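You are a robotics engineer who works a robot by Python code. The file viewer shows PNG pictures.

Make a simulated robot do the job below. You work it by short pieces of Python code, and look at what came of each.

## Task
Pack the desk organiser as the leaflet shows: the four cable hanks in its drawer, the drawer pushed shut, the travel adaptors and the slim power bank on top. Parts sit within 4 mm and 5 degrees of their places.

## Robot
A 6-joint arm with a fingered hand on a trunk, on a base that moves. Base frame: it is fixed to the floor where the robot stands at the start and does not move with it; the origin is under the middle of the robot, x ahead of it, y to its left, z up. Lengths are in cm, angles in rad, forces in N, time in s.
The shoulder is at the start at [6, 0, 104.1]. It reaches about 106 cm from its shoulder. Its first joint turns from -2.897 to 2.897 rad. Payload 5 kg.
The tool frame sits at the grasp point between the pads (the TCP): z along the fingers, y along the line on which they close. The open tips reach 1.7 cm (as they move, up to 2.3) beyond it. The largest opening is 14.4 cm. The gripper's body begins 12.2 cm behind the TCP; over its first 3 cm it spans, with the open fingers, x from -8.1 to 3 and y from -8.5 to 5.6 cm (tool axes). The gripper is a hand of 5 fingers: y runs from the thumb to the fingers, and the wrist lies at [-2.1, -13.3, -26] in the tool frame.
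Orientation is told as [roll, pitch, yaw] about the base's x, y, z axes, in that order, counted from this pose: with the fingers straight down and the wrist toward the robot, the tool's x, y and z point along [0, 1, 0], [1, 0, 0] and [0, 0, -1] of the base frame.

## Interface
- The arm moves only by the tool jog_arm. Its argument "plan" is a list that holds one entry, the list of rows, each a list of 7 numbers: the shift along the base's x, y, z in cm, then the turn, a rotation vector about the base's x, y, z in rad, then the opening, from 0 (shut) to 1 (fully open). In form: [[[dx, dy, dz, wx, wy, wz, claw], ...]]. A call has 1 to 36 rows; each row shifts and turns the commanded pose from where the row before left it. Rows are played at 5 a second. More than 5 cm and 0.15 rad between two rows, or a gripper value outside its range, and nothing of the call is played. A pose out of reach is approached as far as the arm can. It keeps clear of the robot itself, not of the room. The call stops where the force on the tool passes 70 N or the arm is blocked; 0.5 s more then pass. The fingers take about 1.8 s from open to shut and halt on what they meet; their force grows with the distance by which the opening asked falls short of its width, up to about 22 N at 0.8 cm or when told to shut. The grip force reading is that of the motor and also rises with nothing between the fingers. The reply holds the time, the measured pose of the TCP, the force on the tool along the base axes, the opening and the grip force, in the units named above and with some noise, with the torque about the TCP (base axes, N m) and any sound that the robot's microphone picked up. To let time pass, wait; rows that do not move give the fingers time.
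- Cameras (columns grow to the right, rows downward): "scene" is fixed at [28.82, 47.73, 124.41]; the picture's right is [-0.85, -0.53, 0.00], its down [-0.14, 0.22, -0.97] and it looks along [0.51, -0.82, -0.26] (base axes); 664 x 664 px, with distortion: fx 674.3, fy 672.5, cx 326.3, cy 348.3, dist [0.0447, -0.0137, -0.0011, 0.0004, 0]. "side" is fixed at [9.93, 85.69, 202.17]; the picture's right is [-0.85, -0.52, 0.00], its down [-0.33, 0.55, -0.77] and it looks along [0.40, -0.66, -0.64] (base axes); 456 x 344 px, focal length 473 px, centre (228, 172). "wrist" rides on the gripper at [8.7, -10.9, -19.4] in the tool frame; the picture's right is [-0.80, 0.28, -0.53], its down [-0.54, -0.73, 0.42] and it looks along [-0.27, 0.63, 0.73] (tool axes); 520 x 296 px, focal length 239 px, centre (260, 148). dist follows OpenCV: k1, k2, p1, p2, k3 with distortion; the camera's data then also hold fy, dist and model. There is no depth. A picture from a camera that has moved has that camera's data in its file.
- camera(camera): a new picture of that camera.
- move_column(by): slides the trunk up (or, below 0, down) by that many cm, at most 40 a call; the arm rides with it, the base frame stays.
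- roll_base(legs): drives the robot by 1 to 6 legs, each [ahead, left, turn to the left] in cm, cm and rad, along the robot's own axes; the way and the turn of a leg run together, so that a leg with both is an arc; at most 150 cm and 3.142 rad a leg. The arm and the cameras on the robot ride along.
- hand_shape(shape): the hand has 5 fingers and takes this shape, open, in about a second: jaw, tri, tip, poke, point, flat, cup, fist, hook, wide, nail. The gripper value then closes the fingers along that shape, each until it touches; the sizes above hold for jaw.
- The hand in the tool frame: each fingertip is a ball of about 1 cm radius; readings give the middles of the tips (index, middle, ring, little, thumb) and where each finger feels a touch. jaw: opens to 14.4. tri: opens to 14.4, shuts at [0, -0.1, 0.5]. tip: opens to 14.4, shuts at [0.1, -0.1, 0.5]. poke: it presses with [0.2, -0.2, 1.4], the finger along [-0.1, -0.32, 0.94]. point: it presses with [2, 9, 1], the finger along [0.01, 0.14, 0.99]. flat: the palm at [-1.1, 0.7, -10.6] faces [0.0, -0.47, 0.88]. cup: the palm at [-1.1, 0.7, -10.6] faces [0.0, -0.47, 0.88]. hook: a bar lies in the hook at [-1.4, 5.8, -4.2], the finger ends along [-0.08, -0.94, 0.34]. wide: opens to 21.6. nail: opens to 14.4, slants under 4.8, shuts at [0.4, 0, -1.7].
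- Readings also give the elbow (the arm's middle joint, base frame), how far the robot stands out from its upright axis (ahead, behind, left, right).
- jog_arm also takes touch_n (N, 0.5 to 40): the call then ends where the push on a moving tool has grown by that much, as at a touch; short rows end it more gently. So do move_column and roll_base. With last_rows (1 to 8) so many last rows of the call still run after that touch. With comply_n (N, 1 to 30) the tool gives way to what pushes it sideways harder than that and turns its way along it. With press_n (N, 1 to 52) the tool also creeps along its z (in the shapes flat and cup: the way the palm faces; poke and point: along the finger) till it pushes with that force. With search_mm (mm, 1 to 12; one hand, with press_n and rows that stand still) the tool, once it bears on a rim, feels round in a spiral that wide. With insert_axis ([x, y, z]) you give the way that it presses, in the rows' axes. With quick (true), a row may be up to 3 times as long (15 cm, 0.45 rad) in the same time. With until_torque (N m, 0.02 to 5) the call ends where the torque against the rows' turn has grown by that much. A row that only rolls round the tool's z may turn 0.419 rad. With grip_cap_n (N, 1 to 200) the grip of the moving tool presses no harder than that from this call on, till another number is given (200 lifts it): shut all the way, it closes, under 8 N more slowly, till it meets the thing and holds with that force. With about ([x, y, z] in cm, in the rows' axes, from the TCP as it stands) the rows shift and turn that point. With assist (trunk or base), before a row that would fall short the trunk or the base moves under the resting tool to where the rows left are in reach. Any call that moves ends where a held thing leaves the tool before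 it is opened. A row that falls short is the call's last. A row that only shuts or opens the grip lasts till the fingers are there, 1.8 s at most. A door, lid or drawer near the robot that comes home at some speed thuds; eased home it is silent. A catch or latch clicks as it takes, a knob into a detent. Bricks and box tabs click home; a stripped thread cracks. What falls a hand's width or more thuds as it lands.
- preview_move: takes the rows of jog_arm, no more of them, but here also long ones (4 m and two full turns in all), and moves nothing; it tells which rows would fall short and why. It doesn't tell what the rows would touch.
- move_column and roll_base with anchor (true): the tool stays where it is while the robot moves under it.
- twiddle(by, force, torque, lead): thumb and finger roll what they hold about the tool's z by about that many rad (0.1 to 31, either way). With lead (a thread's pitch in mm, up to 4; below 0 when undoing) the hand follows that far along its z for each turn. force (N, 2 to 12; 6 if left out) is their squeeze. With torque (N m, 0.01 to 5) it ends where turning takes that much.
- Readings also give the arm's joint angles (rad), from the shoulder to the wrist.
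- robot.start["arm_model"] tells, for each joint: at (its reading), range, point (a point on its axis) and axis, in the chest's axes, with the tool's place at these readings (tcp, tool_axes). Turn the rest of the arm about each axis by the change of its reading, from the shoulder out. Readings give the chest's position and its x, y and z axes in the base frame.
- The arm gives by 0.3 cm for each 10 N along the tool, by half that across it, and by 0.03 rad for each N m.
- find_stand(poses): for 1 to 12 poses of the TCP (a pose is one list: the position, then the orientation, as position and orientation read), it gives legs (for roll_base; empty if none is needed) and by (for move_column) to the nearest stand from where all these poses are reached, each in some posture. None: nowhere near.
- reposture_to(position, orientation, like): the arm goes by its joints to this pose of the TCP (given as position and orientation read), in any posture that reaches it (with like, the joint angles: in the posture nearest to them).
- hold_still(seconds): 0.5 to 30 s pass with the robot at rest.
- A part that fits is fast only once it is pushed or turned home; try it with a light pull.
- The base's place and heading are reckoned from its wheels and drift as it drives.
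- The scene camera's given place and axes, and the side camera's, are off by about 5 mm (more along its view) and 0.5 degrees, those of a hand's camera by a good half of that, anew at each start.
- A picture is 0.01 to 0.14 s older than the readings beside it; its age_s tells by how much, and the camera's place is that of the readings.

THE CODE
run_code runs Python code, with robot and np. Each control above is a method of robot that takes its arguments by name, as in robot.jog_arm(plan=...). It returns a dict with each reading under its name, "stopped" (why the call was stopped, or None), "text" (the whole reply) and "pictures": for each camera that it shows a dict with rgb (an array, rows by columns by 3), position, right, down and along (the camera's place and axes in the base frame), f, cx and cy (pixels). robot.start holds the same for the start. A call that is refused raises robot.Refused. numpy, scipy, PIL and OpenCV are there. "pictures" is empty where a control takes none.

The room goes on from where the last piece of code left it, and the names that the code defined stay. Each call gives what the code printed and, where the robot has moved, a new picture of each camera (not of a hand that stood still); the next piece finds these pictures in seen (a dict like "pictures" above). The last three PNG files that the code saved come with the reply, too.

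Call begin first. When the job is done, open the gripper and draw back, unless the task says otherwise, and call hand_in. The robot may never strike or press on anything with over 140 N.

Request:
begin()

```text
The code runs in /workdir/runs/start0.
clock: 0.0
position: [44.14, -16.5, 116.77]
orientation: [0.001, 0.0, 0.0]
ft_force: [-0.5, -0.4, -0.1]
wrist_torque: [0.04, 0.03, 0.02]
width: 14.39
grip_force: 0.0
shape: jaw
fingertips: [[0.89, 8.1, 0.55], [-1.62, 8.17, 0.58], [-3.91, 8.29, 0.02], [-6.09, 7.91, -2.61], [-0.03, -8.3, 0.29]]
joint angles: [0.646, -0.393, 0.0, 1.95, 0.068, 1.274, -1.103]
elbow: [-1.88, 5.87, 138.27]
trunk travel left (down, up): [-45.0, 14.0]
robot x, y, heading: [-0.17, -0.3, -0.001]
stands out: [54.9, 31.9, 31.9, 31.9]
chest position: [0.09, -0.04, 104.15]
chest axes: [[1.0, 0.0, -0.0001], [0.0, 1.0, -0.0001], [0.0001, 0.0001, 1.0]]
at 0 s; pictures: scene, wrist, side
```

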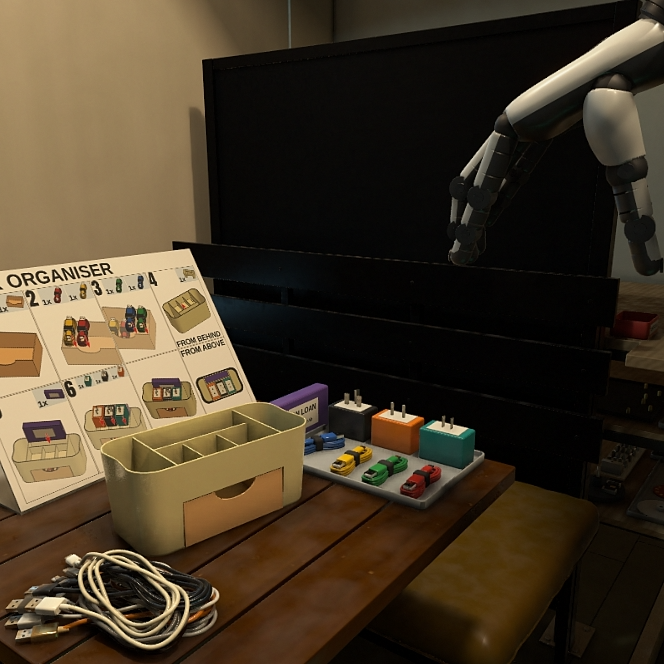

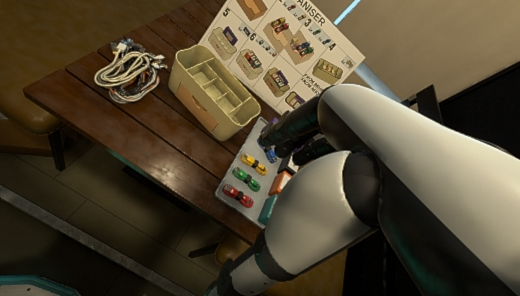

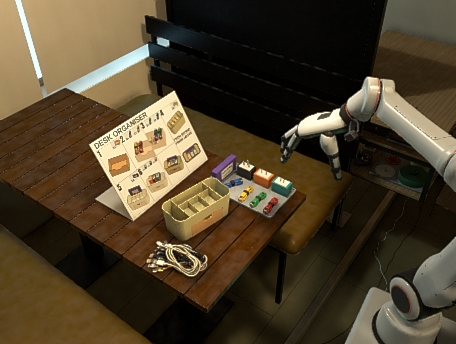

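```python
import numpy as np, cv2, json
from PIL import Image
S=robot.start
for k,v in S.items():
    if k not in('pictures',): print(k, v)
for k,p in S['pictures'].items():
    print(k,{a:(b if a!='rgb' else b.shape) for a,b in p.items()})
def crop(p,box,s,name):
    im=Image.fromarray(p['rgb'] if isinstance(p,dict) else p).crop(box)
    im=im.resize((int(im.width*s),int(im.height*s)),Image.LANCZOS); im.save(name)
crop(S['pictures']['scene'],(0,240,270,520),4,'a.png')
crop(S['pictures']['scene'],(250,360,520,530),4,'b.png')
crop(S['pictures']['side'],(80,80,310,290),5,'c.png')
```

```text
stopped None
text clock: 0.0
position: [44.14, -16.5, 116.77]
orientation: [0.001, 0.0, 0.0]
ft_force: [-0.5, -0.4, -0.1]
wrist_torque: [0.04, 0.03, 0.02]
width: 14.39
grip_force: 0.0
shape: jaw
fingertips: [[0.89, 8.1, 0.55], [-1.62, 8.17, 0.58], [-3.91, 8.29, 0.02], [-6.09, 7.91, -2.61], [-0.03, -8.3, 0.29]]
joint angles: [0.646, -0.393, 0.0, 1.95, 0.068, 1.274, -1.103]
elbow: [-1.88, 5.87, 138.27]
trunk travel left (down, up): [-45.0, 14.0]
robot x, y, heading: [-0.17, -0.3, -0.001]
stands out: [54.9, 31.9, 31.9, 31.9]
chest position: [0.09, -0.04, 104.15]
chest axes: [[1.0, 0.0, -0.0001], [0.0, 1.0, -0.0001], [0.0001, 0.0001, 1.0]]
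clock 0.0
position [44.14, -16.5, 116.77]
orientation [0.001, 0.0, 0.0]
ft_force [-0.5, -0.4, -0.1]
wrist_torque [0.04, 0.03, 0.02]
width 14.39
grip_force 0.0
shape jaw
fingertips [[0.89, 8.1, 0.55], [-1.62, 8.17, 0.58], [-3.91, 8.29, 0.02], [-6.09, 7.91, -2.61], [-0.03, -8.3, 0.29]]
joint angles [0.646, -0.393, 0.0, 1.95, 0.068, 1.274, -1.103]
elbow [-1.88, 5.87, 138.27]
trunk travel left (down, up) [-45.0, 14.0]
robot x, y, heading [-0.17, -0.3, -0.001]
stands out [54.9, 31.9, 31.9, 31.9]
chest position [0.09, -0.04, 104.15]
chest axes [[1.0, 0.0, -0.0001], [0.0, 1.0, -0.0001], [0.0001, 0.0001, 1.0]]
arm_model {'at': [0.64525, -0.3927, 0.0, 1.94918, 0.06772, 1.27409, -1.10357], 'range': [[-2.86234, 2.86234], [-1.46608, 2.05949], [0.0, 0.0], [0.03491, 2.56563], [-2.86234, 2.86234], [-2.86234, 2.86234], [-3.00197, 3.00197]], 'point': [[5.99, -0.01, -17.14], [5.98, -0.01, 0.03], [2.74, 2.43, 9.83], [-1.95, 5.95, 34.2], [8.5, -1.91, 38.31], [30.78, -18.68, 38.71], [35.0, -18.68, 33.12]], 'axis': [[0.0001, 0.0001, -1.0], [0.6013, 0.799, 0.0002], [0.0, 0.0, 0.0], [0.6013, 0.799, 0.0002], [0.7989, -0.6013, 0.0144], [0.9184, 0.39, 0.0659], [0.6019, 0.0, -0.7985]], 'slides': [False, False, False, False, False, False, False], 'tcp': [44.12, -16.55, 12.69], 'tool_axes': [[0.0, 1.0, 0.0], [1.0, 0.0, 0.0001], [0.0001, 0.0, -1.0]]}
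scene {'position': array([ 28.82,  47.73, 124.41]), 'right': array([-0.8504, -0.5262,  0.    ]), 'down': array([-0.1375,  0.2222, -0.9653]), 'along': array([ 0.5079, -0.8208, -0.2613]), 'f': 674.3, 'cx': 326.3, 'cy': 348.3, 'fy': 672.5, 'dist': array([ 0.0447, -0.0137, -0.0011,  0.0004,  0.    ]), 'model': 'radial', 'age_s': 0.081, 'rgb': (664, 664, 3)}
wrist {'position': array([ 33.28,  -7.86, 136.08]), 'right': array([ 0.2853, -0.7955,  0.5345]), 'down': array([-0.7252, -0.5439, -0.4223]), 'along': array([ 0.6266, -0.2672, -0.7321]), 'f': 239.4, 'cx': 260.0, 'cy': 148.0, 'age_s': 0.044, 'rgb': (296, 520, 3)}
side {'position': array([  9.93,  85.69, 202.17]), 'right': array([-0.8541, -0.5202,  0.    ]), 'down': array([-0.3328,  0.5465, -0.7685]), 'along': array([ 0.3997, -0.6563, -0.6399]), 'f': 472.6, 'cx': 228.0, 'cy': 172.0, 'age_s': 0.047, 'rgb': (344, 456, 3)}
at 0 s; pictures: a.png, b.png, c.png
```

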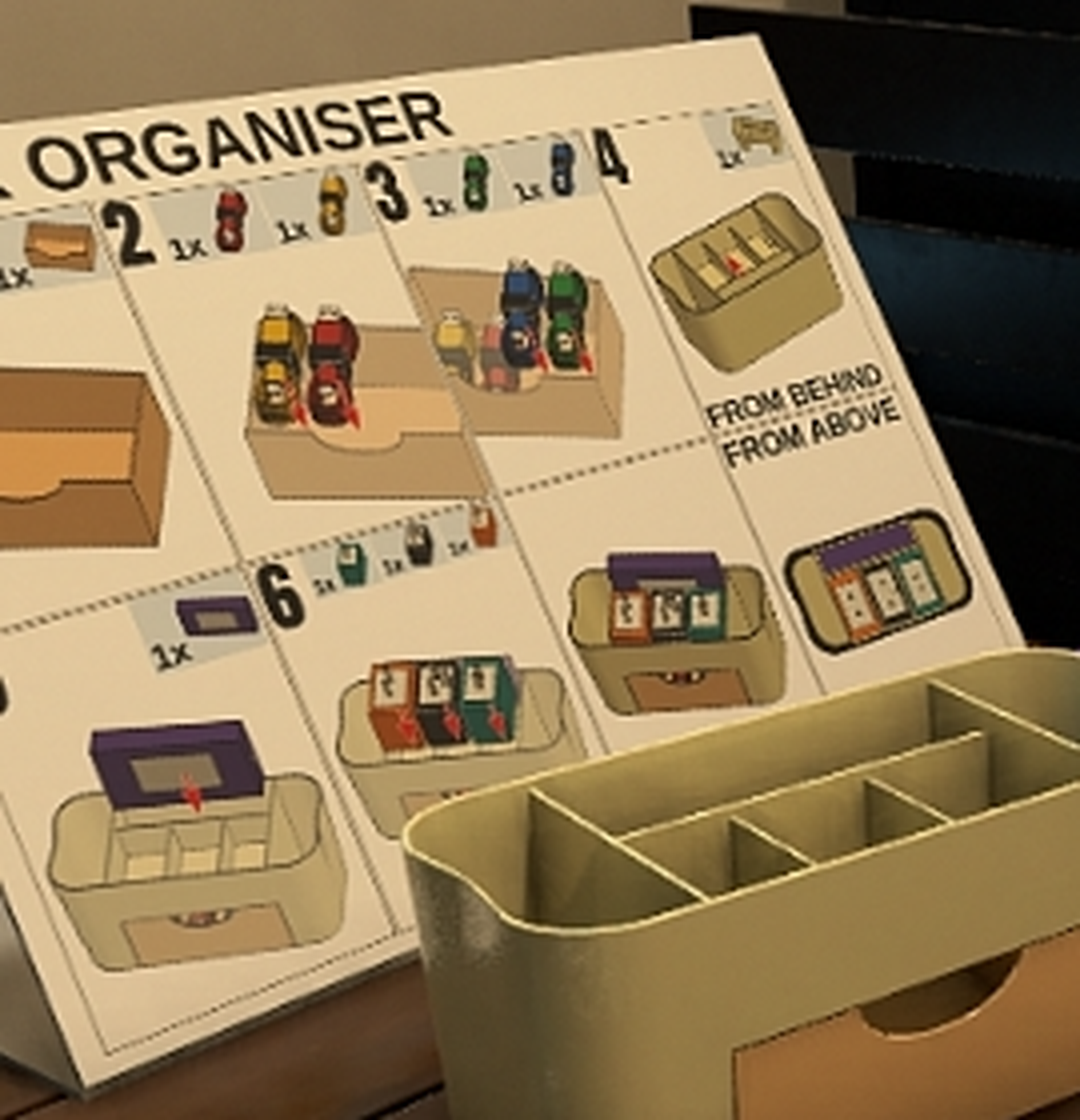

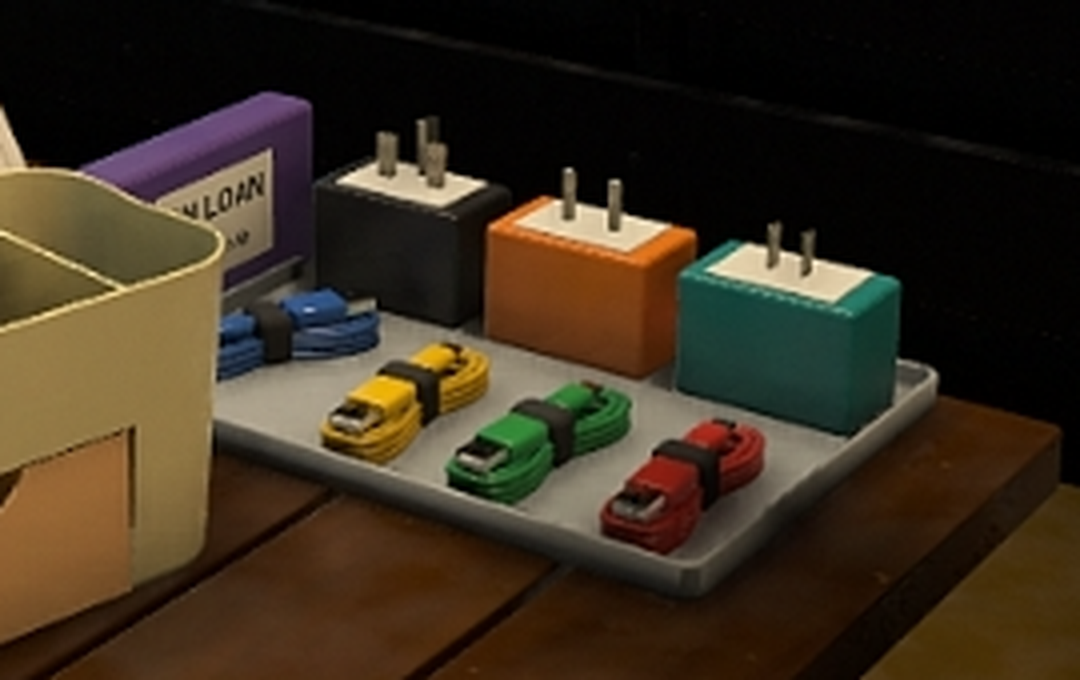

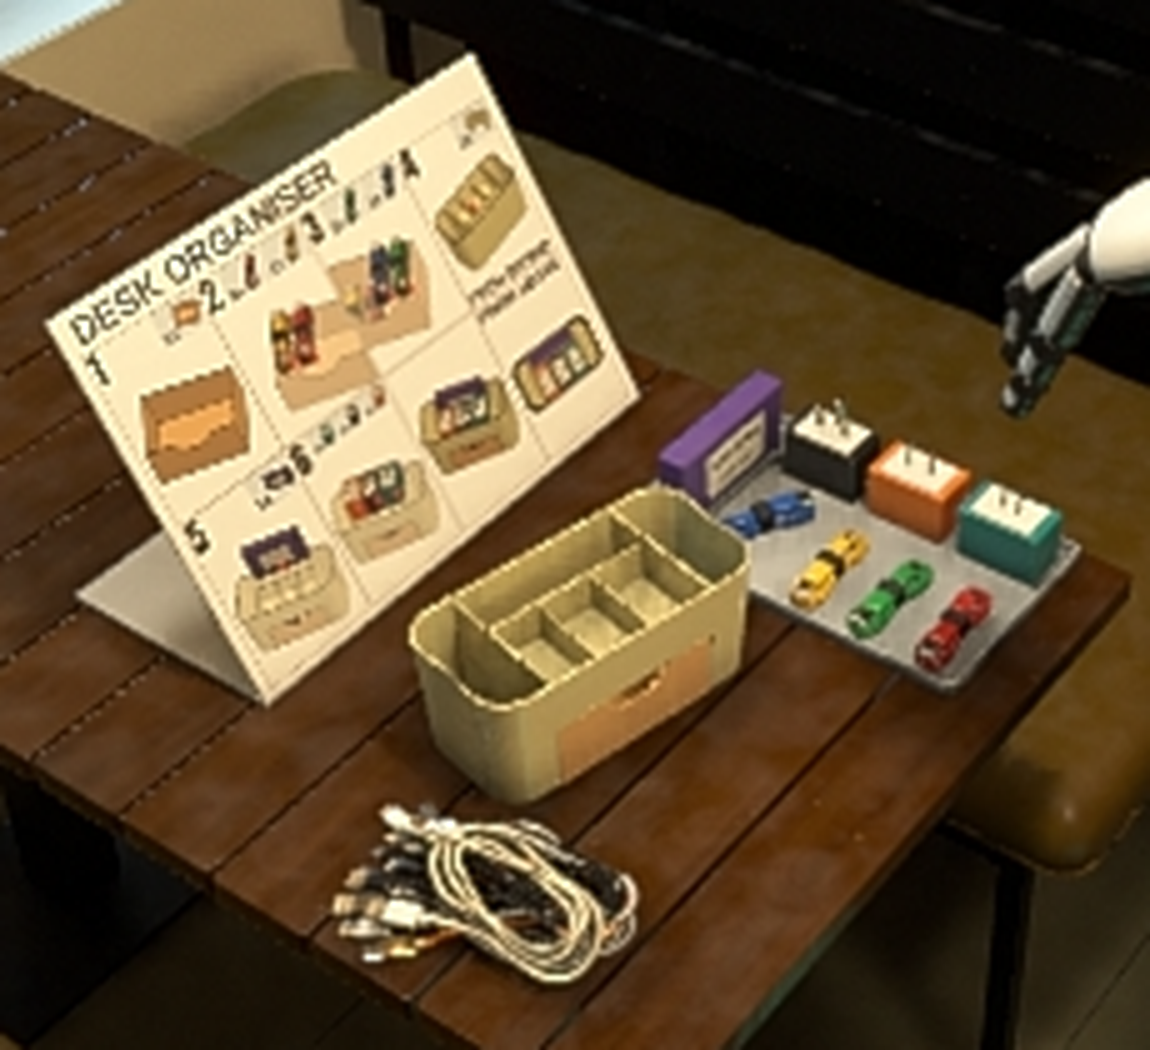

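```python
from scipy.spatial.transform import Rotation as Rot
from scipy.optimize import least_squares
np.set_printoptions(precision=3,suppress=True,linewidth=160)
R0=np.array([[0,1,0],[1,0,0],[0,0,-1.]]).T
def rpy2R(o): return Rot.from_euler('xyz',o).as_matrix()@R0
def R2rpy(R): return Rot.from_matrix(R@R0.T).as_euler('xyz')
def camR(p):
    M=np.array([p['right'],p['down'],p['along']],float)
    U,_,Vt=np.linalg.svd(M); return U@Vt
def Kd(p):
    return np.array([[p['f'],0,p['cx']],[0,p.get('fy',p['f']),p['cy']],[0,0,1.]]), np.array(p.get('dist',np.zeros(5)),float)
def proj(p,X):
    X=np.atleast_2d(np.array(X,float)); K,d=Kd(p)
    c=(X-p['position'])@camR(p).T
    x=c[:,0]/c[:,2]; y=c[:,1]/c[:,2]; r2=x*x+y*y
    k=1+d[0]*r2+d[1]*r2*r2+d[4]*r2**3
    xd=x*k+2*d[2]*x*y+d[3]*(r2+2*x*x); yd=y*k+d[2]*(r2+2*y*y)+2*d[3]*x*y
    return np.stack([K[0,0]*xd+K[0,2],K[1,1]*yd+K[1,2]],1)
def ray(p,uv):
    K,d=Kd(p)
    n=cv2.undistortPoints(np.array(uv,float).reshape(-1,1,2),K,d).reshape(-1,2)[0]
    v=camR(p).T@np.array([n[0],n[1],1]); return v/np.linalg.norm(v)
def onz(p,uv,z):
    v=ray(p,uv); return p['position']+v*(z-p['position'][2])/v[2]
def tri(obs):
    A=np.zeros((3,3));b=np.zeros(3)
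    for p,uv in obs:
        v=ray(p,uv);M=np.eye(3)-np.outer(v,v);A+=M;b+=M@p['position']
    X=np.linalg.solve(A,b)
    r=least_squares(lambda X:np.concatenate([proj(p,X)[0]-uv for p,uv in obs]),X)
    return r.x, r.fun
P0=S['pictures']; sc0,sd0,w0=P0['scene'],P0['side'],P0['wrist']
def A(u,v): return (u/4,240+v/4)
def B(u,v): return (250+u/4,360+v/4)
def C(u,v): return (80+u/5,80+v/5)
for n,a,c in [('leaf TR',A(758,35),C(470,54)),('leaf BL',A(88,1088),C(268,703)),('table corner',B(1060,430),C(1128,578)),
  ('tray corner',B(695,570),C(950,682)),('div L back',A(530,788),C(455,598)),('div L front',A(710,902),C(540,680)),('div R back',A(932,683),C(612,510)),('drawer TR',B(133,428),C(714,638)),
  ('pb top',B(275,95),C(763,372)),('teal',B(855,312),C(1040,552))]:
    print(n,*tri([(sc0,a),(sd0,c)]))
crop(w0,(150,0,370,240),5,'a.png')
```

```text
leaf TR [109.879 -38.77  110.647] [ 0.04  -0.009 -0.089  0.025]
leaf BL [97.585  4.908 84.656] [ 0.229 -0.146 -0.678  0.566]
table corner [ 51.782 -38.464  84.317] [-0.329 -0.08   0.89   0.313]
tray corner [ 57.904 -21.698  84.833] [-0.245 -0.023  0.705  0.108]
div L back [86.528 -2.761 93.857] [ 0.37  -0.142 -1.068  0.526]
div L front [77.209 -0.286 93.475] [-0.203  0.066  0.618 -0.258]
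div R back [ 82.68  -16.248  93.56 ] [ 0.154 -0.033 -0.415  0.109]
drawer TR [ 71.94  -12.286  89.803] [ 0.232 -0.034 -0.664  0.116]
pb top [ 83.431 -38.269  90.988] [ 0.071 -0.005 -0.172  0.014]
teal [ 56.812 -31.752  89.92 ] [ 0.243  0.037 -0.663 -0.151]
at 0 s; pictures: a.png
```

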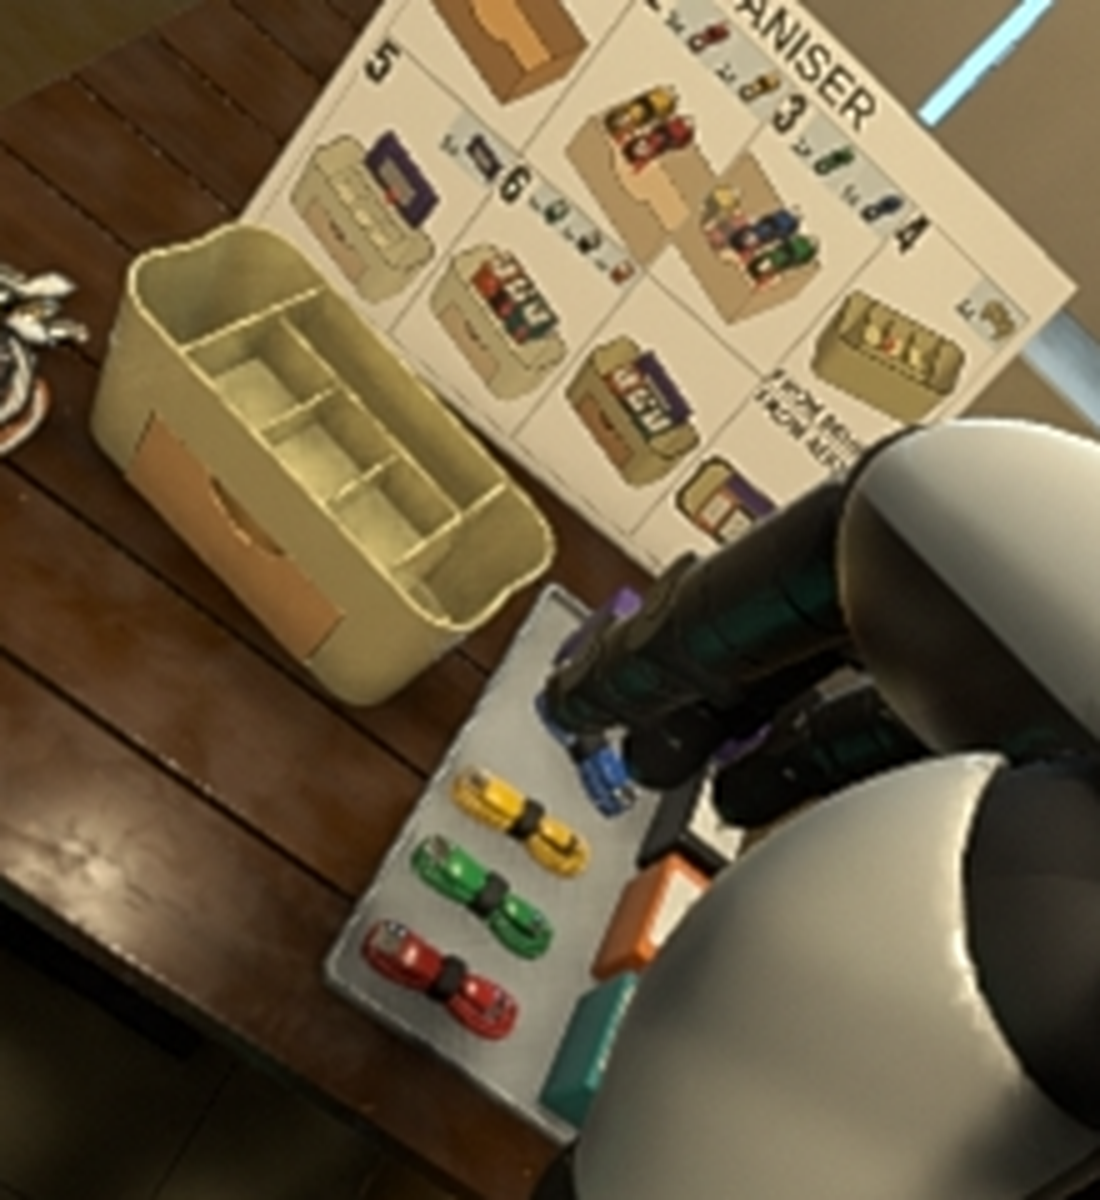

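```python
last=S
def pose(r=None):
    r=r or last
    return np.array(r['position'],float), rpy2R(r['orientation'])
def show(r):
    print('t',r['clock'],'pos',r['position'],'ori',r['orientation'],'F',r['ft_force'],'T',r['wrist_torque'],'w',r['width'],'gf',r['grip_force'],'stop',r['stopped'])
    for l in r['text'].split('\n'):
        if not l.split(':')[0] in ('clock','position','orientation','ft_force','wrist_torque','width','grip_force','shape','fingertips','joint angles','elbow','trunk travel left (down, up)','robot x, y, heading','stands out','chest position','chest axes'): print('   |',l)
claw=1.0
def rows_to(p0,Ra,p1,Rb,c,step=4.0,astep=0.12,n=None):
    d=np.array(p1,float)-p0; w=Rot.from_matrix(Rb@Ra.T).as_rotvec()
    if n is None: n=int(max(1,np.ceil(np.linalg.norm(d)/step),np.ceil(np.linalg.norm(w)/astep)))
    return [list(map(float,list(d/n)+list(w/n)+[c])) for _ in range(n)]
def jog(rows,quiet=False,**kw):
    global last,claw
    r=robot.jog_arm(plan=[rows],**kw); last=r; claw=rows[-1][6]
    if not quiet or r['stopped']: show(r)
    return r
def goto(p=None,R=None,c=None,step=4.0,astep=0.12,quiet=False,**kw):
    p0,Ra=pose()
    if p is None: p=p0
    if R is None: R=Ra
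    R=np.array(R,float)
    if R.shape==(3,): R=rpy2R(R)
    if c is None: c=claw
    rows=rows_to(p0,Ra,p,R,c,step,astep)
    while rows:
        r=jog(rows[:36],quiet=quiet,**kw); rows=rows[36:]
        if r['stopped']: break
    return r
def prev(p,R,c=None):
    p0,Ra=pose(); R=np.array(R,float)
    if R.shape==(3,): R=rpy2R(R)
    r=robot.preview_move(plan=[rows_to(p0,Ra,p,R,claw if c is None else c,step=8,astep=0.25)])
    print(r['text']); return r
def shape(s):
    global last,claw
    last=robot.hand_shape(shape=s); claw=1.0; show(last); print(last['fingertips'])
def cam(n): return robot.camera(camera=n)['pictures'][n]
print(onz(sd0,C(640,397),84.6), onz(sd0,C(268,703),84.6))
BL=np.array([97.585,4.908,84.656]);TR=np.array([109.879,-38.77,110.647]);BR=onz(sd0,C(640,397),84.6)
nL=np.cross(BR-BL,TR-BR);nL/=np.linalg.norm(nL);print(nL,np.linalg.norm(BR-BL),np.linalg.norm(TR-BR))
prev([85,-20,110],[0,-0.2,0])
print(robot.find_stand(poses=[[85,-20,110,0,-0.2,0]])['text'])
for o in ([0,0,0],[0,0,1.3],[0,0,-1.8],[0,-0.5,0]):
    print(o,robot.find_stand(poses=[[80,-8,95]+o,[60,-30,86]+o,[82,-32,90]+o])['text'])
```

```text
[ 94.349 -37.478  84.6  ] [97.604  4.537 84.6  ]
[-0.856  0.065  0.513] 42.50902162393389 30.352662753144276
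every row is in reach
fingertips at the last pose, as now bent (base frame): [[93.0, -19.1, 111.1], [93.2, -21.6, 111.0], [93.1, -23.9, 111.6], [92.3, -26.1, 114.1], [76.9, -20.0, 108.0]]
legs: [[7.5, 0.0, 0.0]]
by: 10.0
[0, 0, 0] legs: [[7.5, -7.5, 0.0]]
by: 0.0
[0, 0, 1.3] legs: [[7.5, -22.5, 0.0]]
by: 10.0
[0, 0, -1.8] legs: [[7.5, 0.0, 0.0]]
by: 10.0
[0, -0.5, 0] legs: []
by: 0.0
at 0 s; pictures: scene, wrist, side
```

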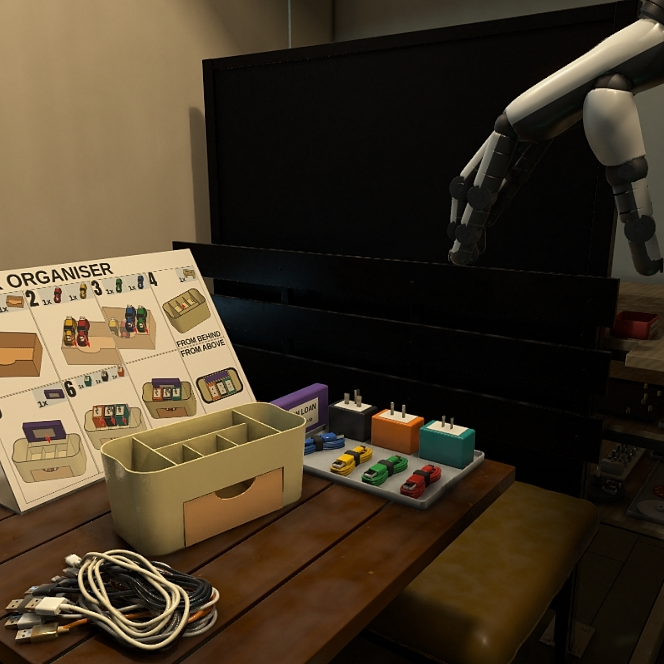

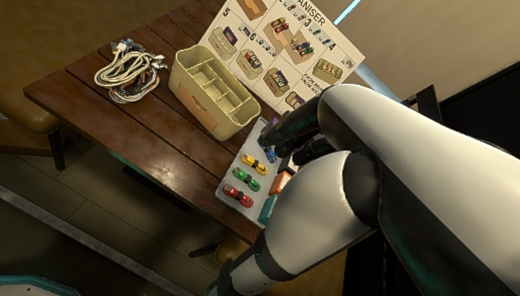

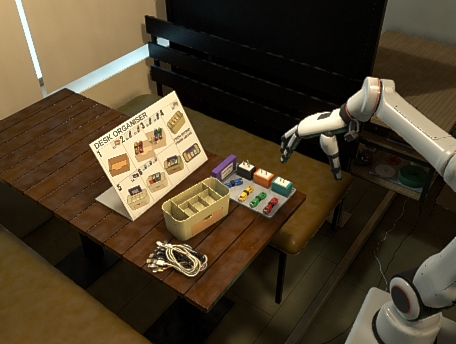

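```python
AM=S['arm_model']; q0=np.array(AM['at']); PT=np.array(AM['point'],float); AX=np.array(AM['axis'],float); RG=np.array(AM['range'])
T0p=np.array(AM['tcp']); T0R=np.array(AM['tool_axes']).T
IDX=[0,1,3,4,5,6]
def fk(q,pts=False):
    R=np.eye(3);t=np.zeros(3);J=[]
    for i in IDX:
        J.append(R@PT[i]+t)
        Ri=Rot.from_rotvec(AX[i]/np.linalg.norm(AX[i])*(q[i]-q0[i])).as_matrix()
        t=R@(PT[i]-Ri@PT[i])+t; R=R@Ri
    if pts: return R@T0p+t,R@T0R,np.array(J)
    return R@T0p+t,R@T0R
def ik(p,R,chest,qs=None):
    qs=np.array(last['joint angles'] if qs is None else qs,float)
    def f(x):
        q=qs.copy();q[IDX]=x;pp,RR=fk(q)
        return np.r_[pp+chest-p,20*Rot.from_matrix(RR@R.T).as_rotvec()]
    r=least_squares(f,np.clip(qs[IDX],RG[IDX,0]+1e-3,RG[IDX,1]-1e-3),bounds=(RG[IDX,0],RG[IDX,1]))
    q=qs.copy();q[IDX]=r.x
    return q,np.linalg.norm(r.fun)
for uv in [(205,311),(305,193)]: print(onz(sd0,uv,84.2))
for uv in [(365,291),(345,344),(410,282)]: print('base?',onz(sd0,uv,30))
for uv in [(285,253),(290,245),(325,215)]: print('bench',onz(sd0,uv,55))
print(onz(sd0,(279,303),0))
for bx,by,bz in [(0,0,104),(12,0,104),(12,0,114),(15,-10,110)]:
  print('chest',bx,by,bz)
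  for o in ([0,0,0],[0,0,1.3],[0,0,-1.85],[0,0,1.57],[0,0,-1.57]):
    s=''
    for p in ([80,-8,95],[60,-30,86],[82,-32,90],[67,-5,86]):
        qs=q0.copy()
        for a in np.linspace(0,1,5)[1:]:
            qs,e=ik(np.array(S['position'])*(1-a)+a*np.array(p),rpy2R(np.array(o)*a),np.array([bx,by,bz]),qs)
        s+=str(qs[IDX].round(1))+' %.1f  '%e
    print(o,s)
```

```text
[56.715 21.62  84.2  ]
[ 52.948 -39.764  84.2  ]
base? [ 24.048 -52.623  30.   ]
base? [ 22.504 -24.064  30.   ]
base? [  8.533 -67.699  30.   ]
bench [ 55.645 -33.595  55.   ]
bench [ 55.769 -38.503  55.   ]
bench [ 50.185 -62.218  55.   ]
[ 60.966 -47.282  -0.   ]
chest 0 0 104
[0, 0, 0] [ 0.2  0.6  1.4  0.   0.7 -0.5] 0.0  [ 0.7  0.4  1.8  0.7  0.6 -1.5] 0.0  [ 0.5  0.9  0.9  0.2  0.9 -1. ] 0.0  [ 0.1  0.3  2.   0.3  0.3 -0.6] 0.0  
[0, 0, 1.3] [ 0.3  1.2  0.2 -0.   2.1 -2.2] 0.4  [ 0.7  0.8  1.1  0.   1.8 -2.7] 0.0  [ 0.6  1.3  0.2  0.1  1.8 -2.4] 6.5  [ 0.3  0.7  1.4  0.3  1.4 -2.3] 0.0  
[0, 0, -1.85] [-0.1  1.2  0.2 -1.5  2.4  0.9] 0.5  [ 0.3  0.6  1.6 -1.1  1.3  1.6] 0.0  [ 0.2  1.3  0.2 -1.3  1.9  1. ] 2.2  [-0.1  0.7  1.4 -1.1  1.7  1.7] 0.0  
[0, 0, 1.57] [ 0.3  1.2  0.2 -0.1  2.2 -2.5] 2.4  [ 0.7  0.9  1.  -0.2  2.  -3. ] 0.0  [ 0.5  1.3  0.2 -0.1  2.  -2.7] 8.3  [ 0.3  0.8  1.3  0.1  1.6 -2.6] 0.0  
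[0, 0, -1.57] [-0.1  0.9  0.7 -1.2  1.8  1.1] 0.0  [ 0.3  0.5  1.8 -1.1  1.   1.5] 0.0  [ 0.2  1.3  0.2 -1.2  1.8  0.8] 0.2  [-0.1  0.6  1.6 -1.1  1.4  1.6] 0.0  
chest 12 0 104
[0, 0, 0] [ 0.2  0.2  1.8  0.2  0.5 -0.6] 0.0  [ 0.8  0.2  2.1  0.8  0.7 -1.8] 0.0  [ 0.6  0.6  1.5  0.4  0.7 -1.2] 0.0  [ 0.2  0.   2.3  0.7  0.2 -1. ] 0.0  
[0, 0, 1.3] [ 0.3  0.6  1.3  0.2  1.6 -2.3] 0.0  [ 0.8  0.6  1.6  0.   1.7 -2.8] 0.0  [ 0.6  1.3  0.2 -0.2  2.3 -2.6] 0.8  [ 0.4  0.4  1.9  0.4  1.3 -2.5] 0.0  
[0, 0, -1.85] [-0.1  0.6  1.3 -1.2  1.8  1.5] 0.0  [ 0.4  0.3  2.  -1.1  1.1  1.7] 0.0  [ 0.3  0.8  1.1 -1.1  1.6  1.3] 0.0  [-0.2  0.4  1.9 -1.   1.5  1.9] 0.0  
[0, 0, 1.57] [ 0.3  0.7  1.1  0.   1.9 -2.6] 0.0  [ 0.8  0.6  1.5 -0.1  1.8 -3. ] 0.9  [ 0.6  1.3  0.2 -0.3  2.4 -3. ] 2.6  [ 0.3  0.5  1.8  0.2  1.5 -2.7] 0.0  
[0, 0, -1.57] [-0.1  0.5  1.5 -1.1  1.6  1.4] 0.0  [ 0.4  0.2  2.1 -1.2  0.9  1.6] 0.0  [ 0.3  0.7  1.3 -1.1  1.3  1.3] 0.0  [-0.2  0.3  2.  -1.1  1.3  1.8] 0.0  
chest 12 0 114
[0, 0, 0] [ 0.2  0.4  1.9  0.5  0.3 -0.8] 0.0  [ 0.8  0.4  2.2  1.2  0.5 -2.2] 0.0  [ 0.6  0.7  1.5  0.7  0.6 -1.4] 0.0  [ 0.2  0.3  2.4  2.4  0.2 -2.7] 0.0  
[0, 0, 1.3] [ 0.3  0.7  1.4  0.3  1.4 -2.4] 0.0  [ 0.8  0.7  1.6  0.1  1.5 -2.9] 0.0  [ 0.6  1.4  0.2 -0.1  2.1 -2.6] 0.3  [ 0.4  0.6  1.9  0.5  1.1 -2.6] 0.0  
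[0, 0, -1.85] [-0.1  0.7  1.4 -1.1  1.6  1.7] 0.0  [ 0.4  0.5  2.  -1.2  1.   2. ] 0.0  [ 0.3  0.9  1.2 -1.1  1.4  1.5] 0.0  [-0.2  0.6  1.9 -1.   1.3  2.1] 0.0  
[0, 0, 1.57] [ 0.3  0.8  1.2  0.1  1.7 -2.6] 0.0  [ 0.8  0.8  1.5 -0.   1.6 -3. ] 0.6  [ 0.6  1.4  0.2 -0.3  2.2 -2.9] 2.0  [ 0.3  0.6  1.8  0.3  1.3 -2.7] 0.0  
[0, 0, -1.57] [-0.1  0.6  1.5 -1.1  1.4  1.6] 0.0  [ 0.4  0.4  2.2 -1.4  0.7  2. ] 0.0  [ 0.3  0.8  1.3 -1.1  1.1  1.4] 0.0  [-0.2  0.5  2.  -1.1  1.1  2.1] 0.0  
chest 15 -10 110
[0, 0, 0] [ 0.   0.2  2.  -0.1  0.3 -0.1] 0.0  [ 0.7  0.1  2.4  1.3  0.5 -2.2] 0.0  [ 0.5  0.5  1.8  0.7  0.4 -1.3] 0.0  [-0.1  0.1  2.5  0.6 -0.1 -0.5] 0.0  
[0, 0, 1.3] [ 0.2  0.5  1.6  0.4  1.3 -2.2] 0.0  [ 0.7  0.5  1.9  0.3  1.4 -2.8] 0.0  [ 0.5  0.9  1.1  0.1  1.7 -2.5] 0.0  [ 0.2  0.4  2.1  0.6  1.  -2.4] 0.0  
[0, 0, -1.85] [-0.2  0.6  1.4 -1.1  1.8  1.7] 0.0  [ 0.2  0.3  2.2 -1.1  1.1  2. ] 0.0  [ 0.1  0.7  1.4 -1.1  1.4  1.6] 0.0  [-0.4  0.5  1.9 -1.   1.5  2.1] 0.0  
[0, 0, 1.57] [ 0.2  0.6  1.4  0.2  1.5 -2.5] 0.0  [ 0.7  0.5  1.8  0.1  1.5 -3. ] 0.0  [ 0.5  1.   0.9 -0.1  1.9 -2.8] 0.0  [ 0.2  0.4  2.   0.5  1.2 -2.6] 0.0  
[0, 0, -1.57] [-0.3  0.5  1.6 -1.1  1.5  1.6] 0.0  [ 0.2  0.2  2.3 -1.3  0.9  2. ] 0.0  [ 0.1  0.6  1.6 -1.1  1.2  1.5] 0.0  [-0.4  0.4  2.  -1.   1.3  2. ] 0.0
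at 0 s; pictures: none, as the robot has not moved
```

```python
last=robot.roll_base(legs=[[12,-8,0]]); print(last['text'])
goto([80,-22,110],[0,-0.2,0])
print(last['joint angles'],last['chest position'])
```

```text
clock: 1.6
position: [55.87, -24.58, 116.78]
orientation: [0.001, 0.0, 0.0]
ft_force: [-0.4, 0.0, -0.9]
wrist_torque: [0.01, -0.01, -0.01]
width: 14.37
grip_force: 0.0
shape: jaw
fingertips: [[0.89, 8.1, 0.55], [-1.62, 8.17, 0.58], [-3.91, 8.29, 0.02], [-6.09, 7.91, -2.61], [-0.03, -8.3, 0.29]]
joint angles: [0.646, -0.393, 0.0, 1.95, 0.068, 1.274, -1.103]
elbow: [9.92, -2.09, 138.52]
trunk travel left (down, up): [-45.0, 14.0]
robot x, y, heading: [11.62, -8.04, 0.003]
stands out: [54.9, 31.9, 31.9, 31.9]
chest position: [11.95, -8.03, 104.17]
chest axes: [[1.0, 0.0009, -0.0002], [-0.0009, 1.0, -0.0001], [0.0002, 0.0001, 1.0]]
t 3.9 pos [80.29, -21.88, 109.92] ori [-0.004, -0.198, -0.002] F [-0.2, -0.1, 1.1] T [0.0, 0.01, 0.02] w 14.38 gf 0.1 stop None
   | joints allow a turn about the tool's z of: [0.0, -1.745]
[0.347, 0.063, 0.0, 1.756, 0.321, 0.651, -0.824] [11.92, -8.12, 104.03]
at 4 s; pictures: scene, wrist, side
```

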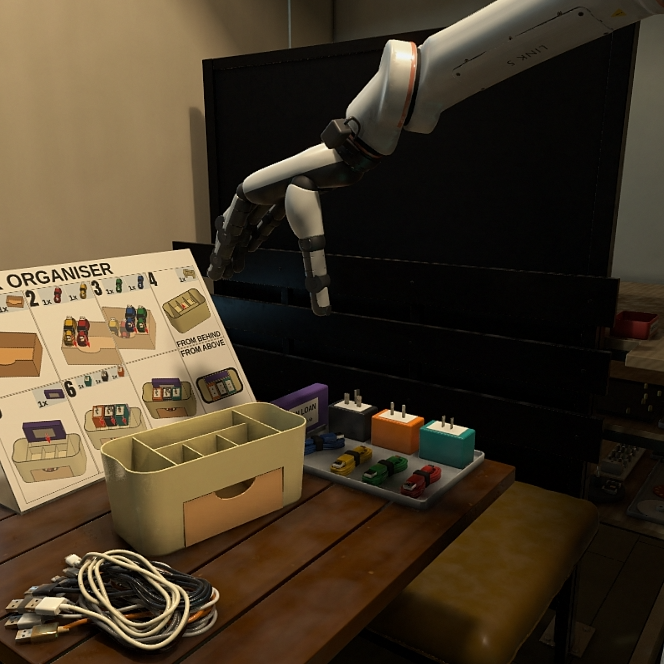

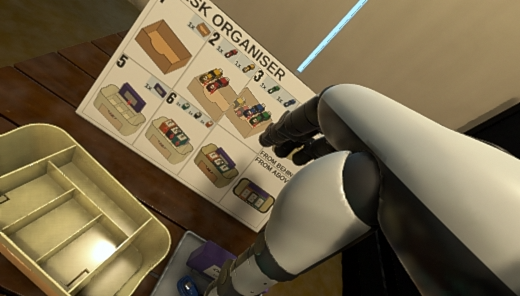

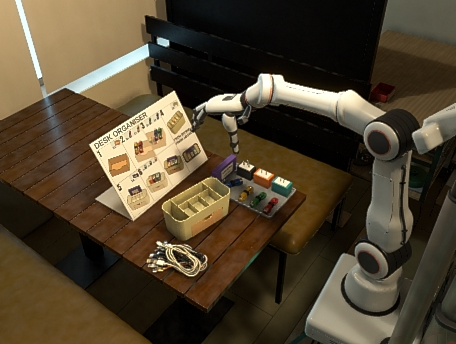

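```python
views=[]
def snap(tag=''):
    p=cam('wrist'); p['tag']=tag; p['pose']=pose(); views.append(p); return p
v=snap('leaf0')
Pp,Rr=pose()
pc=Rr.T@(v['position']-Pp); Rc=camR(v)@Rr   # rows: cam axes in tool frame
print(pc,Rc)
eu=(BR-BL)/np.linalg.norm(BR-BL); ev=np.cross(nL,eu); 
if ev[2]<0: ev=-ev
def LP(u,v_): return BL+eu*u+ev*v_
import itertools
def boxpts(lo,hi): return np.array(list(itertools.product(*zip(lo,hi))),float)
FIST=np.vstack([boxpts([-8.2,-7.4,-18.4],[4,5.8,-1.7]),boxpts([-7,-18,-30],[3,-8,-21]),boxpts([6,-13,-22],[11,-9,-17])])
def planview(T,dist,pix=(170,75),clear=3.0):
    ch=np.array(last['chest position'])
    def f(x):
        p=x[:3];R=rpy2R(x[3:]);c=p+R@pc;d=Rc@R.T@(T-c)
        uv=np.array([260+239.4*d[0]/d[2],148+239.4*d[1]/d[2]])
        H=p+FIST@R.T
        cl=((H-BL)@nL)
        vd=(c-T)/np.linalg.norm(c-T)
        return np.r_[(uv-pix)*0.05,np.linalg.norm(c-T)-dist,(vd-nL)*6,5*np.minimum(cl-clear,0),5*np.minimum(H[:,2]-97.5,0),x[3:]*1.0]
    r=least_squares(f,np.r_[85,T[1]-12,105,0,-0.1,0])
    p=r.x[:3];R=rpy2R(r.x[3:]);c=p+R@pc
    q,e=ik(p,R,ch)
    print(r.x,'dist',np.linalg.norm(c-T),'ang',np.degrees(np.arccos((c-T)@nL/np.linalg.norm(c-T))),'pix',r.fun[:2]*20+pix,q,e)
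    return p,R
plans=[planview(LP(*t),20) for t in [(21,19),(34,7),(18,7)]]
def rectify(p,u0,u1,v0,v1,s):
    U,V=np.meshgrid(np.arange(u0,u1,1/s),np.arange(v1,v0,-1/s))
    X=BL+U[...,None]*eu+V[...,None]*ev
    uv=proj(p,X.reshape(-1,3)).reshape(U.shape+(2,)).astype(np.float32)-0.5
    return cv2.remap(p['rgb'],uv[...,0],uv[...,1],cv2.INTER_CUBIC)
Image.fromarray(rectify(sc0,-1,44,-1,31,28)).save('a.png')
Image.fromarray(rectify(v,-1,44,-1,31,28)).save('b.png')
```

```text
[  8.643 -11.015 -19.39 ] [[-0.795  0.285 -0.535]
 [-0.544 -0.724  0.423]
 [-0.267  0.628  0.731]]
[ 95.946 -28.41  100.56   -0.339  -0.377  -0.512] dist 21.191666797023995 ang 21.15259843109559 pix [146.281  60.135] [ 0.062  0.596  0.     1.365 -1.459  0.801  1.022] 4.103371988973598e-10
[ 93.863 -40.675 101.228  -1.097  -0.134   0.066] dist 21.9530530286738 ang 20.54198565687479 pix [147.571  42.183] [ 0.19   0.607  0.     1.506  1.426 -0.679 -2.002] 9.113427355835878e-12
[ 95.077 -24.725 101.237  -1.096  -0.135   0.067] dist 21.949226260900524 ang 20.523520338444616 pix [147.539  42.276] [-0.074  0.614  0.     1.494 -1.939  0.939  0.635] 1.3295137183094585e-10
at 4 s; pictures: a.png, b.png
```

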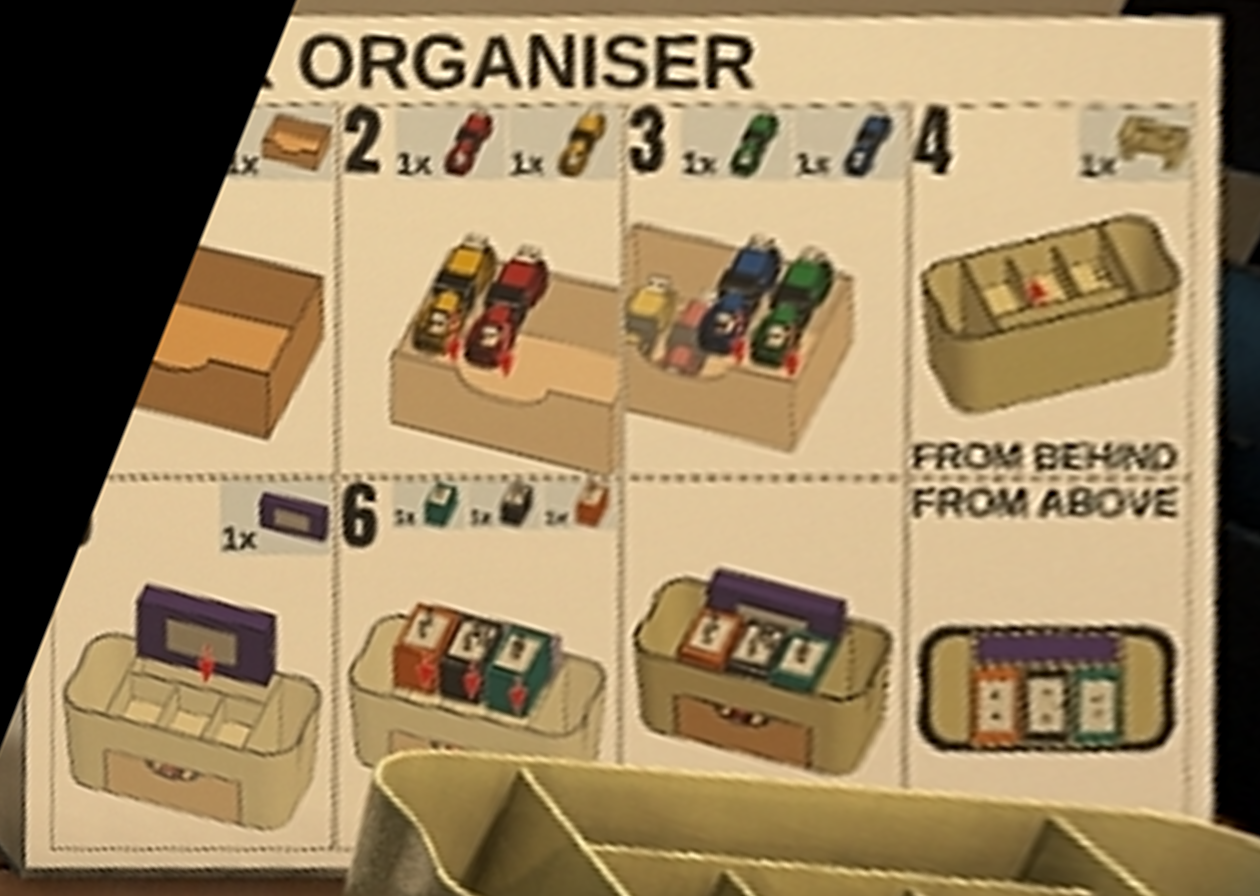

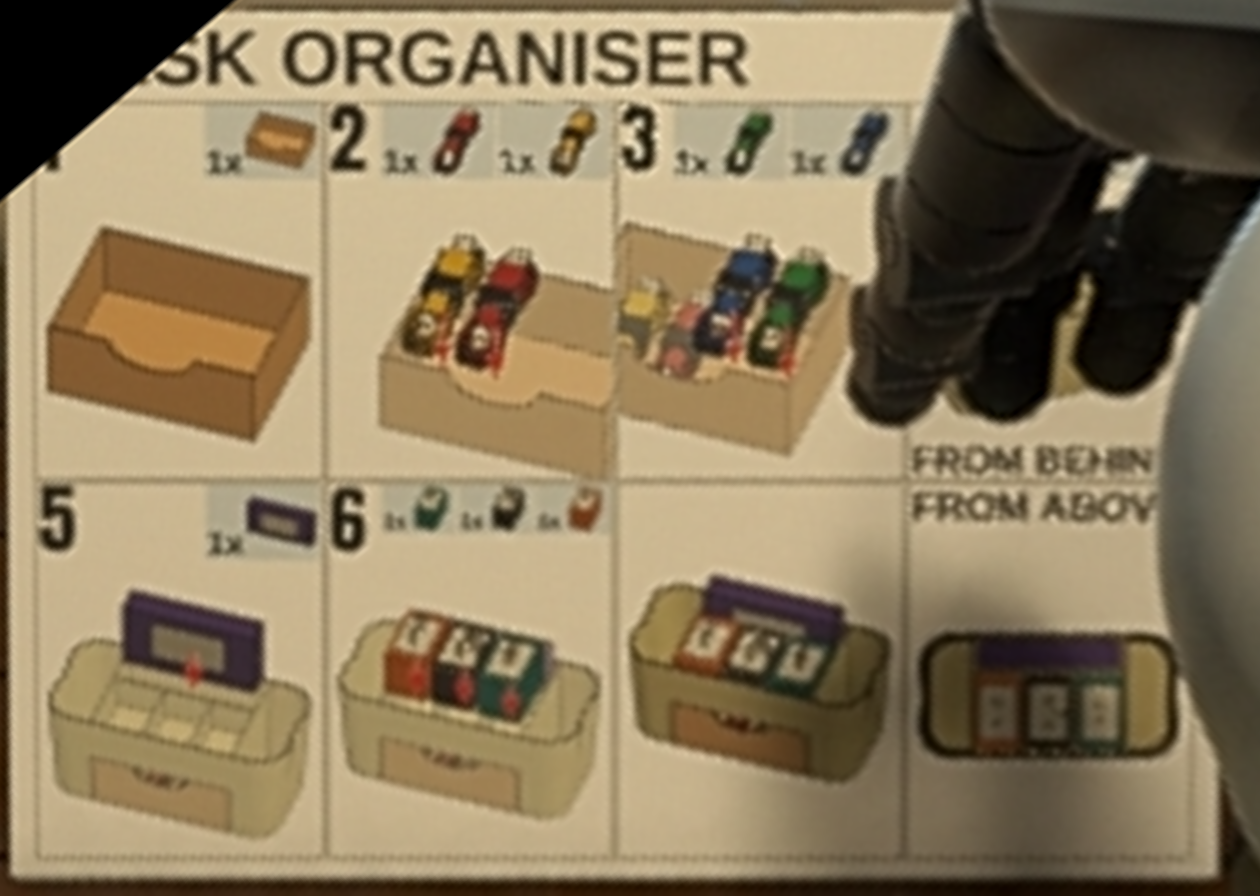

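```python
shape('fist')
p,R=plans[0]
prev(p+nL*6,R)
goto(p+nL*6,R)
v=snap('leaf1'); print(last['joint angles'])
Image.fromarray(rectify(v,-1,44,-1,31,28)).save('a.png')
```

```text
t 5.5 pos [80.21, -22.0, 109.93] ori [-0.004, -0.198, -0.004] F [0.0, 0.7, 0.7] T [-0.03, 0.0, -0.02] w 0.0 gf 0.1 stop None
[[0.92, -0.44, -7.59], [-1.36, -1.14, -7.48], [-3.53, -1.39, -8.44], [-5.33, -1.45, -8.91], [4.58, 4.31, -2.86]]
every row is in reach
fingertips at the last pose, as now bent (base frame): [[89.9, -23.5, 109.8], [88.0, -25.1, 110.3], [86.4, -26.2, 111.8], [85.3, -27.4, 112.6], [96.4, -25.2, 106.4]]
t 7.6 pos [90.73, -27.96, 103.76] ori [-0.333, -0.374, -0.513] F [0.7, -0.6, -0.1] T [0.0, 0.04, 0.02] w 0.0 gf 0.0 stop None
   | joints allow a turn about the tool's z of: [1.396, -0.349]
[0.063, 0.414, 0.0, 1.559, -1.466, 0.791, 1.042]
at 8 s; pictures: scene, wrist, side, a.png
```

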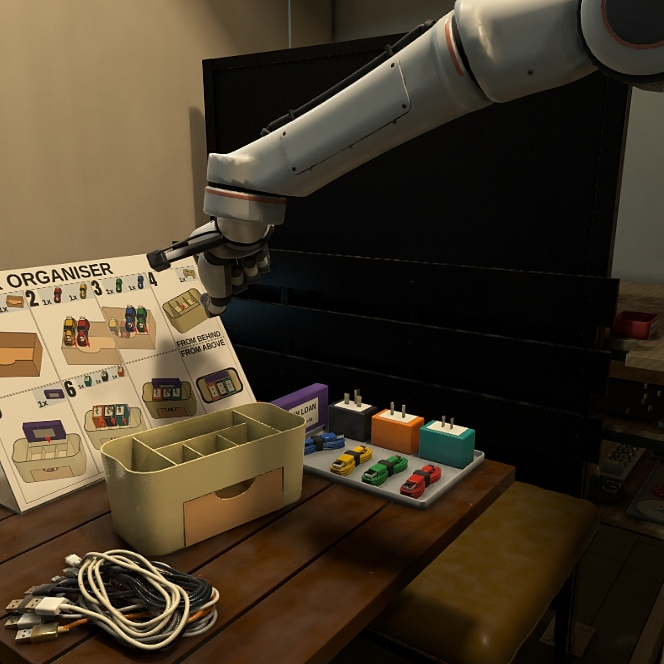

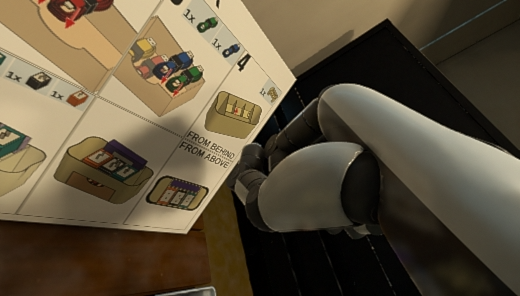

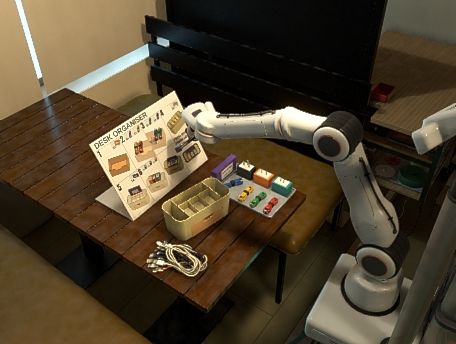

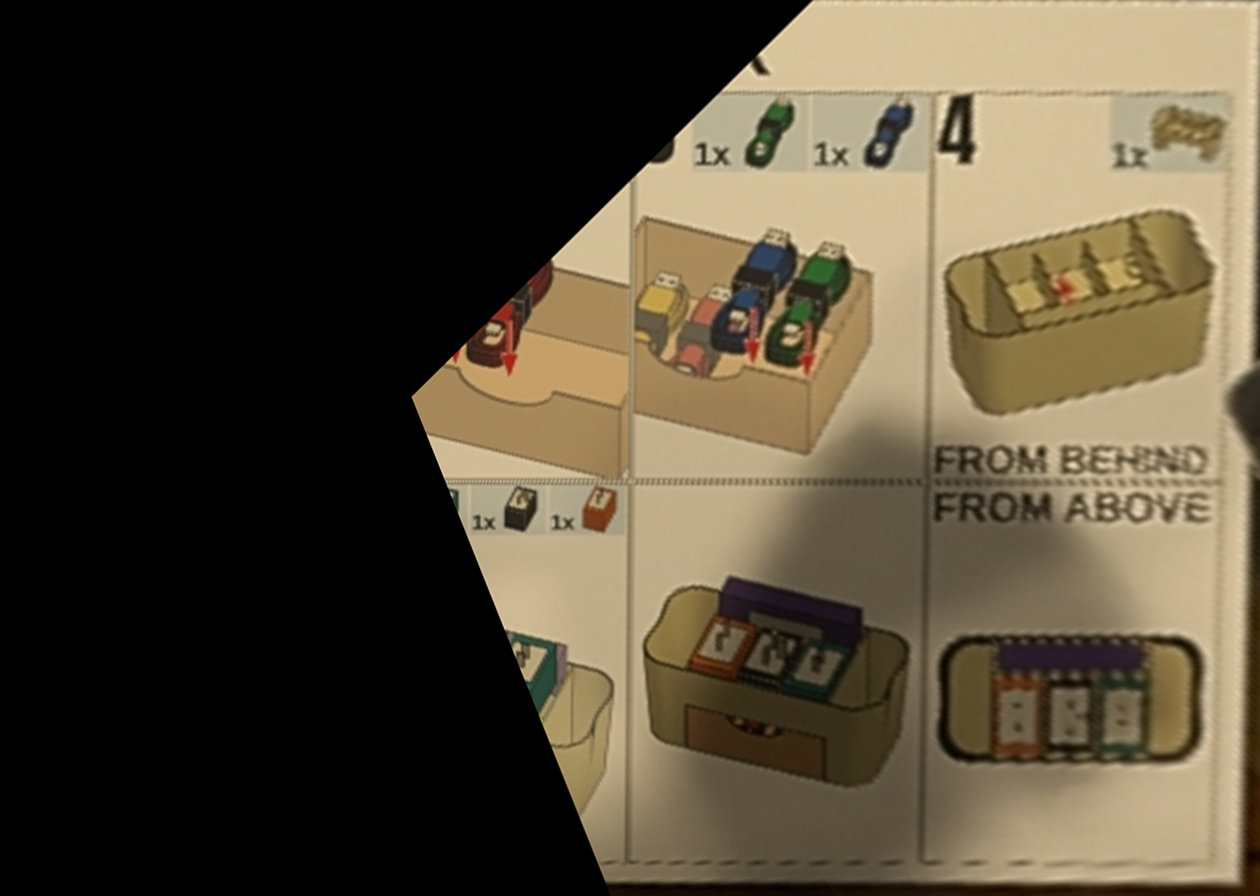

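```python
p,R=plans[0]
L=[]
for du,dv in [(12,0),(6,0),(0,0),(-4,3),(-9,3),(-14,3),(-9,0)]:
    goto(p+nL*3+eu*du+ev*dv,R,quiet=True)
    L.append(snap('leaf'))
show(last)
Image.fromarray(np.hstack([rectify(L[0],31,44,1,10,55),rectify(L[1],31,44,1,10,55)])).save('a.png')
Image.fromarray(np.hstack([rectify(L[4],10,23,13,25,60),rectify(L[3],20,33,13,25,60)])).save('b.png')
Image.fromarray(np.hstack([rectify(L[6],10,23,1,14,55),rectify(L[2],20,33,1,14,55)])).save('c.png')
```

```text
t 15.0 pos [94.06, -19.28, 102.25] ori [-0.341, -0.376, -0.513] F [0.3, -0.3, 1.3] T [0.0, 0.0, 0.0] w 0.0 gf 0.1 stop None
   | joints allow a turn about the tool's z of: [1.222, -0.524]
at 15 s; pictures: scene, wrist, side, a.png, b.png, c.png
```

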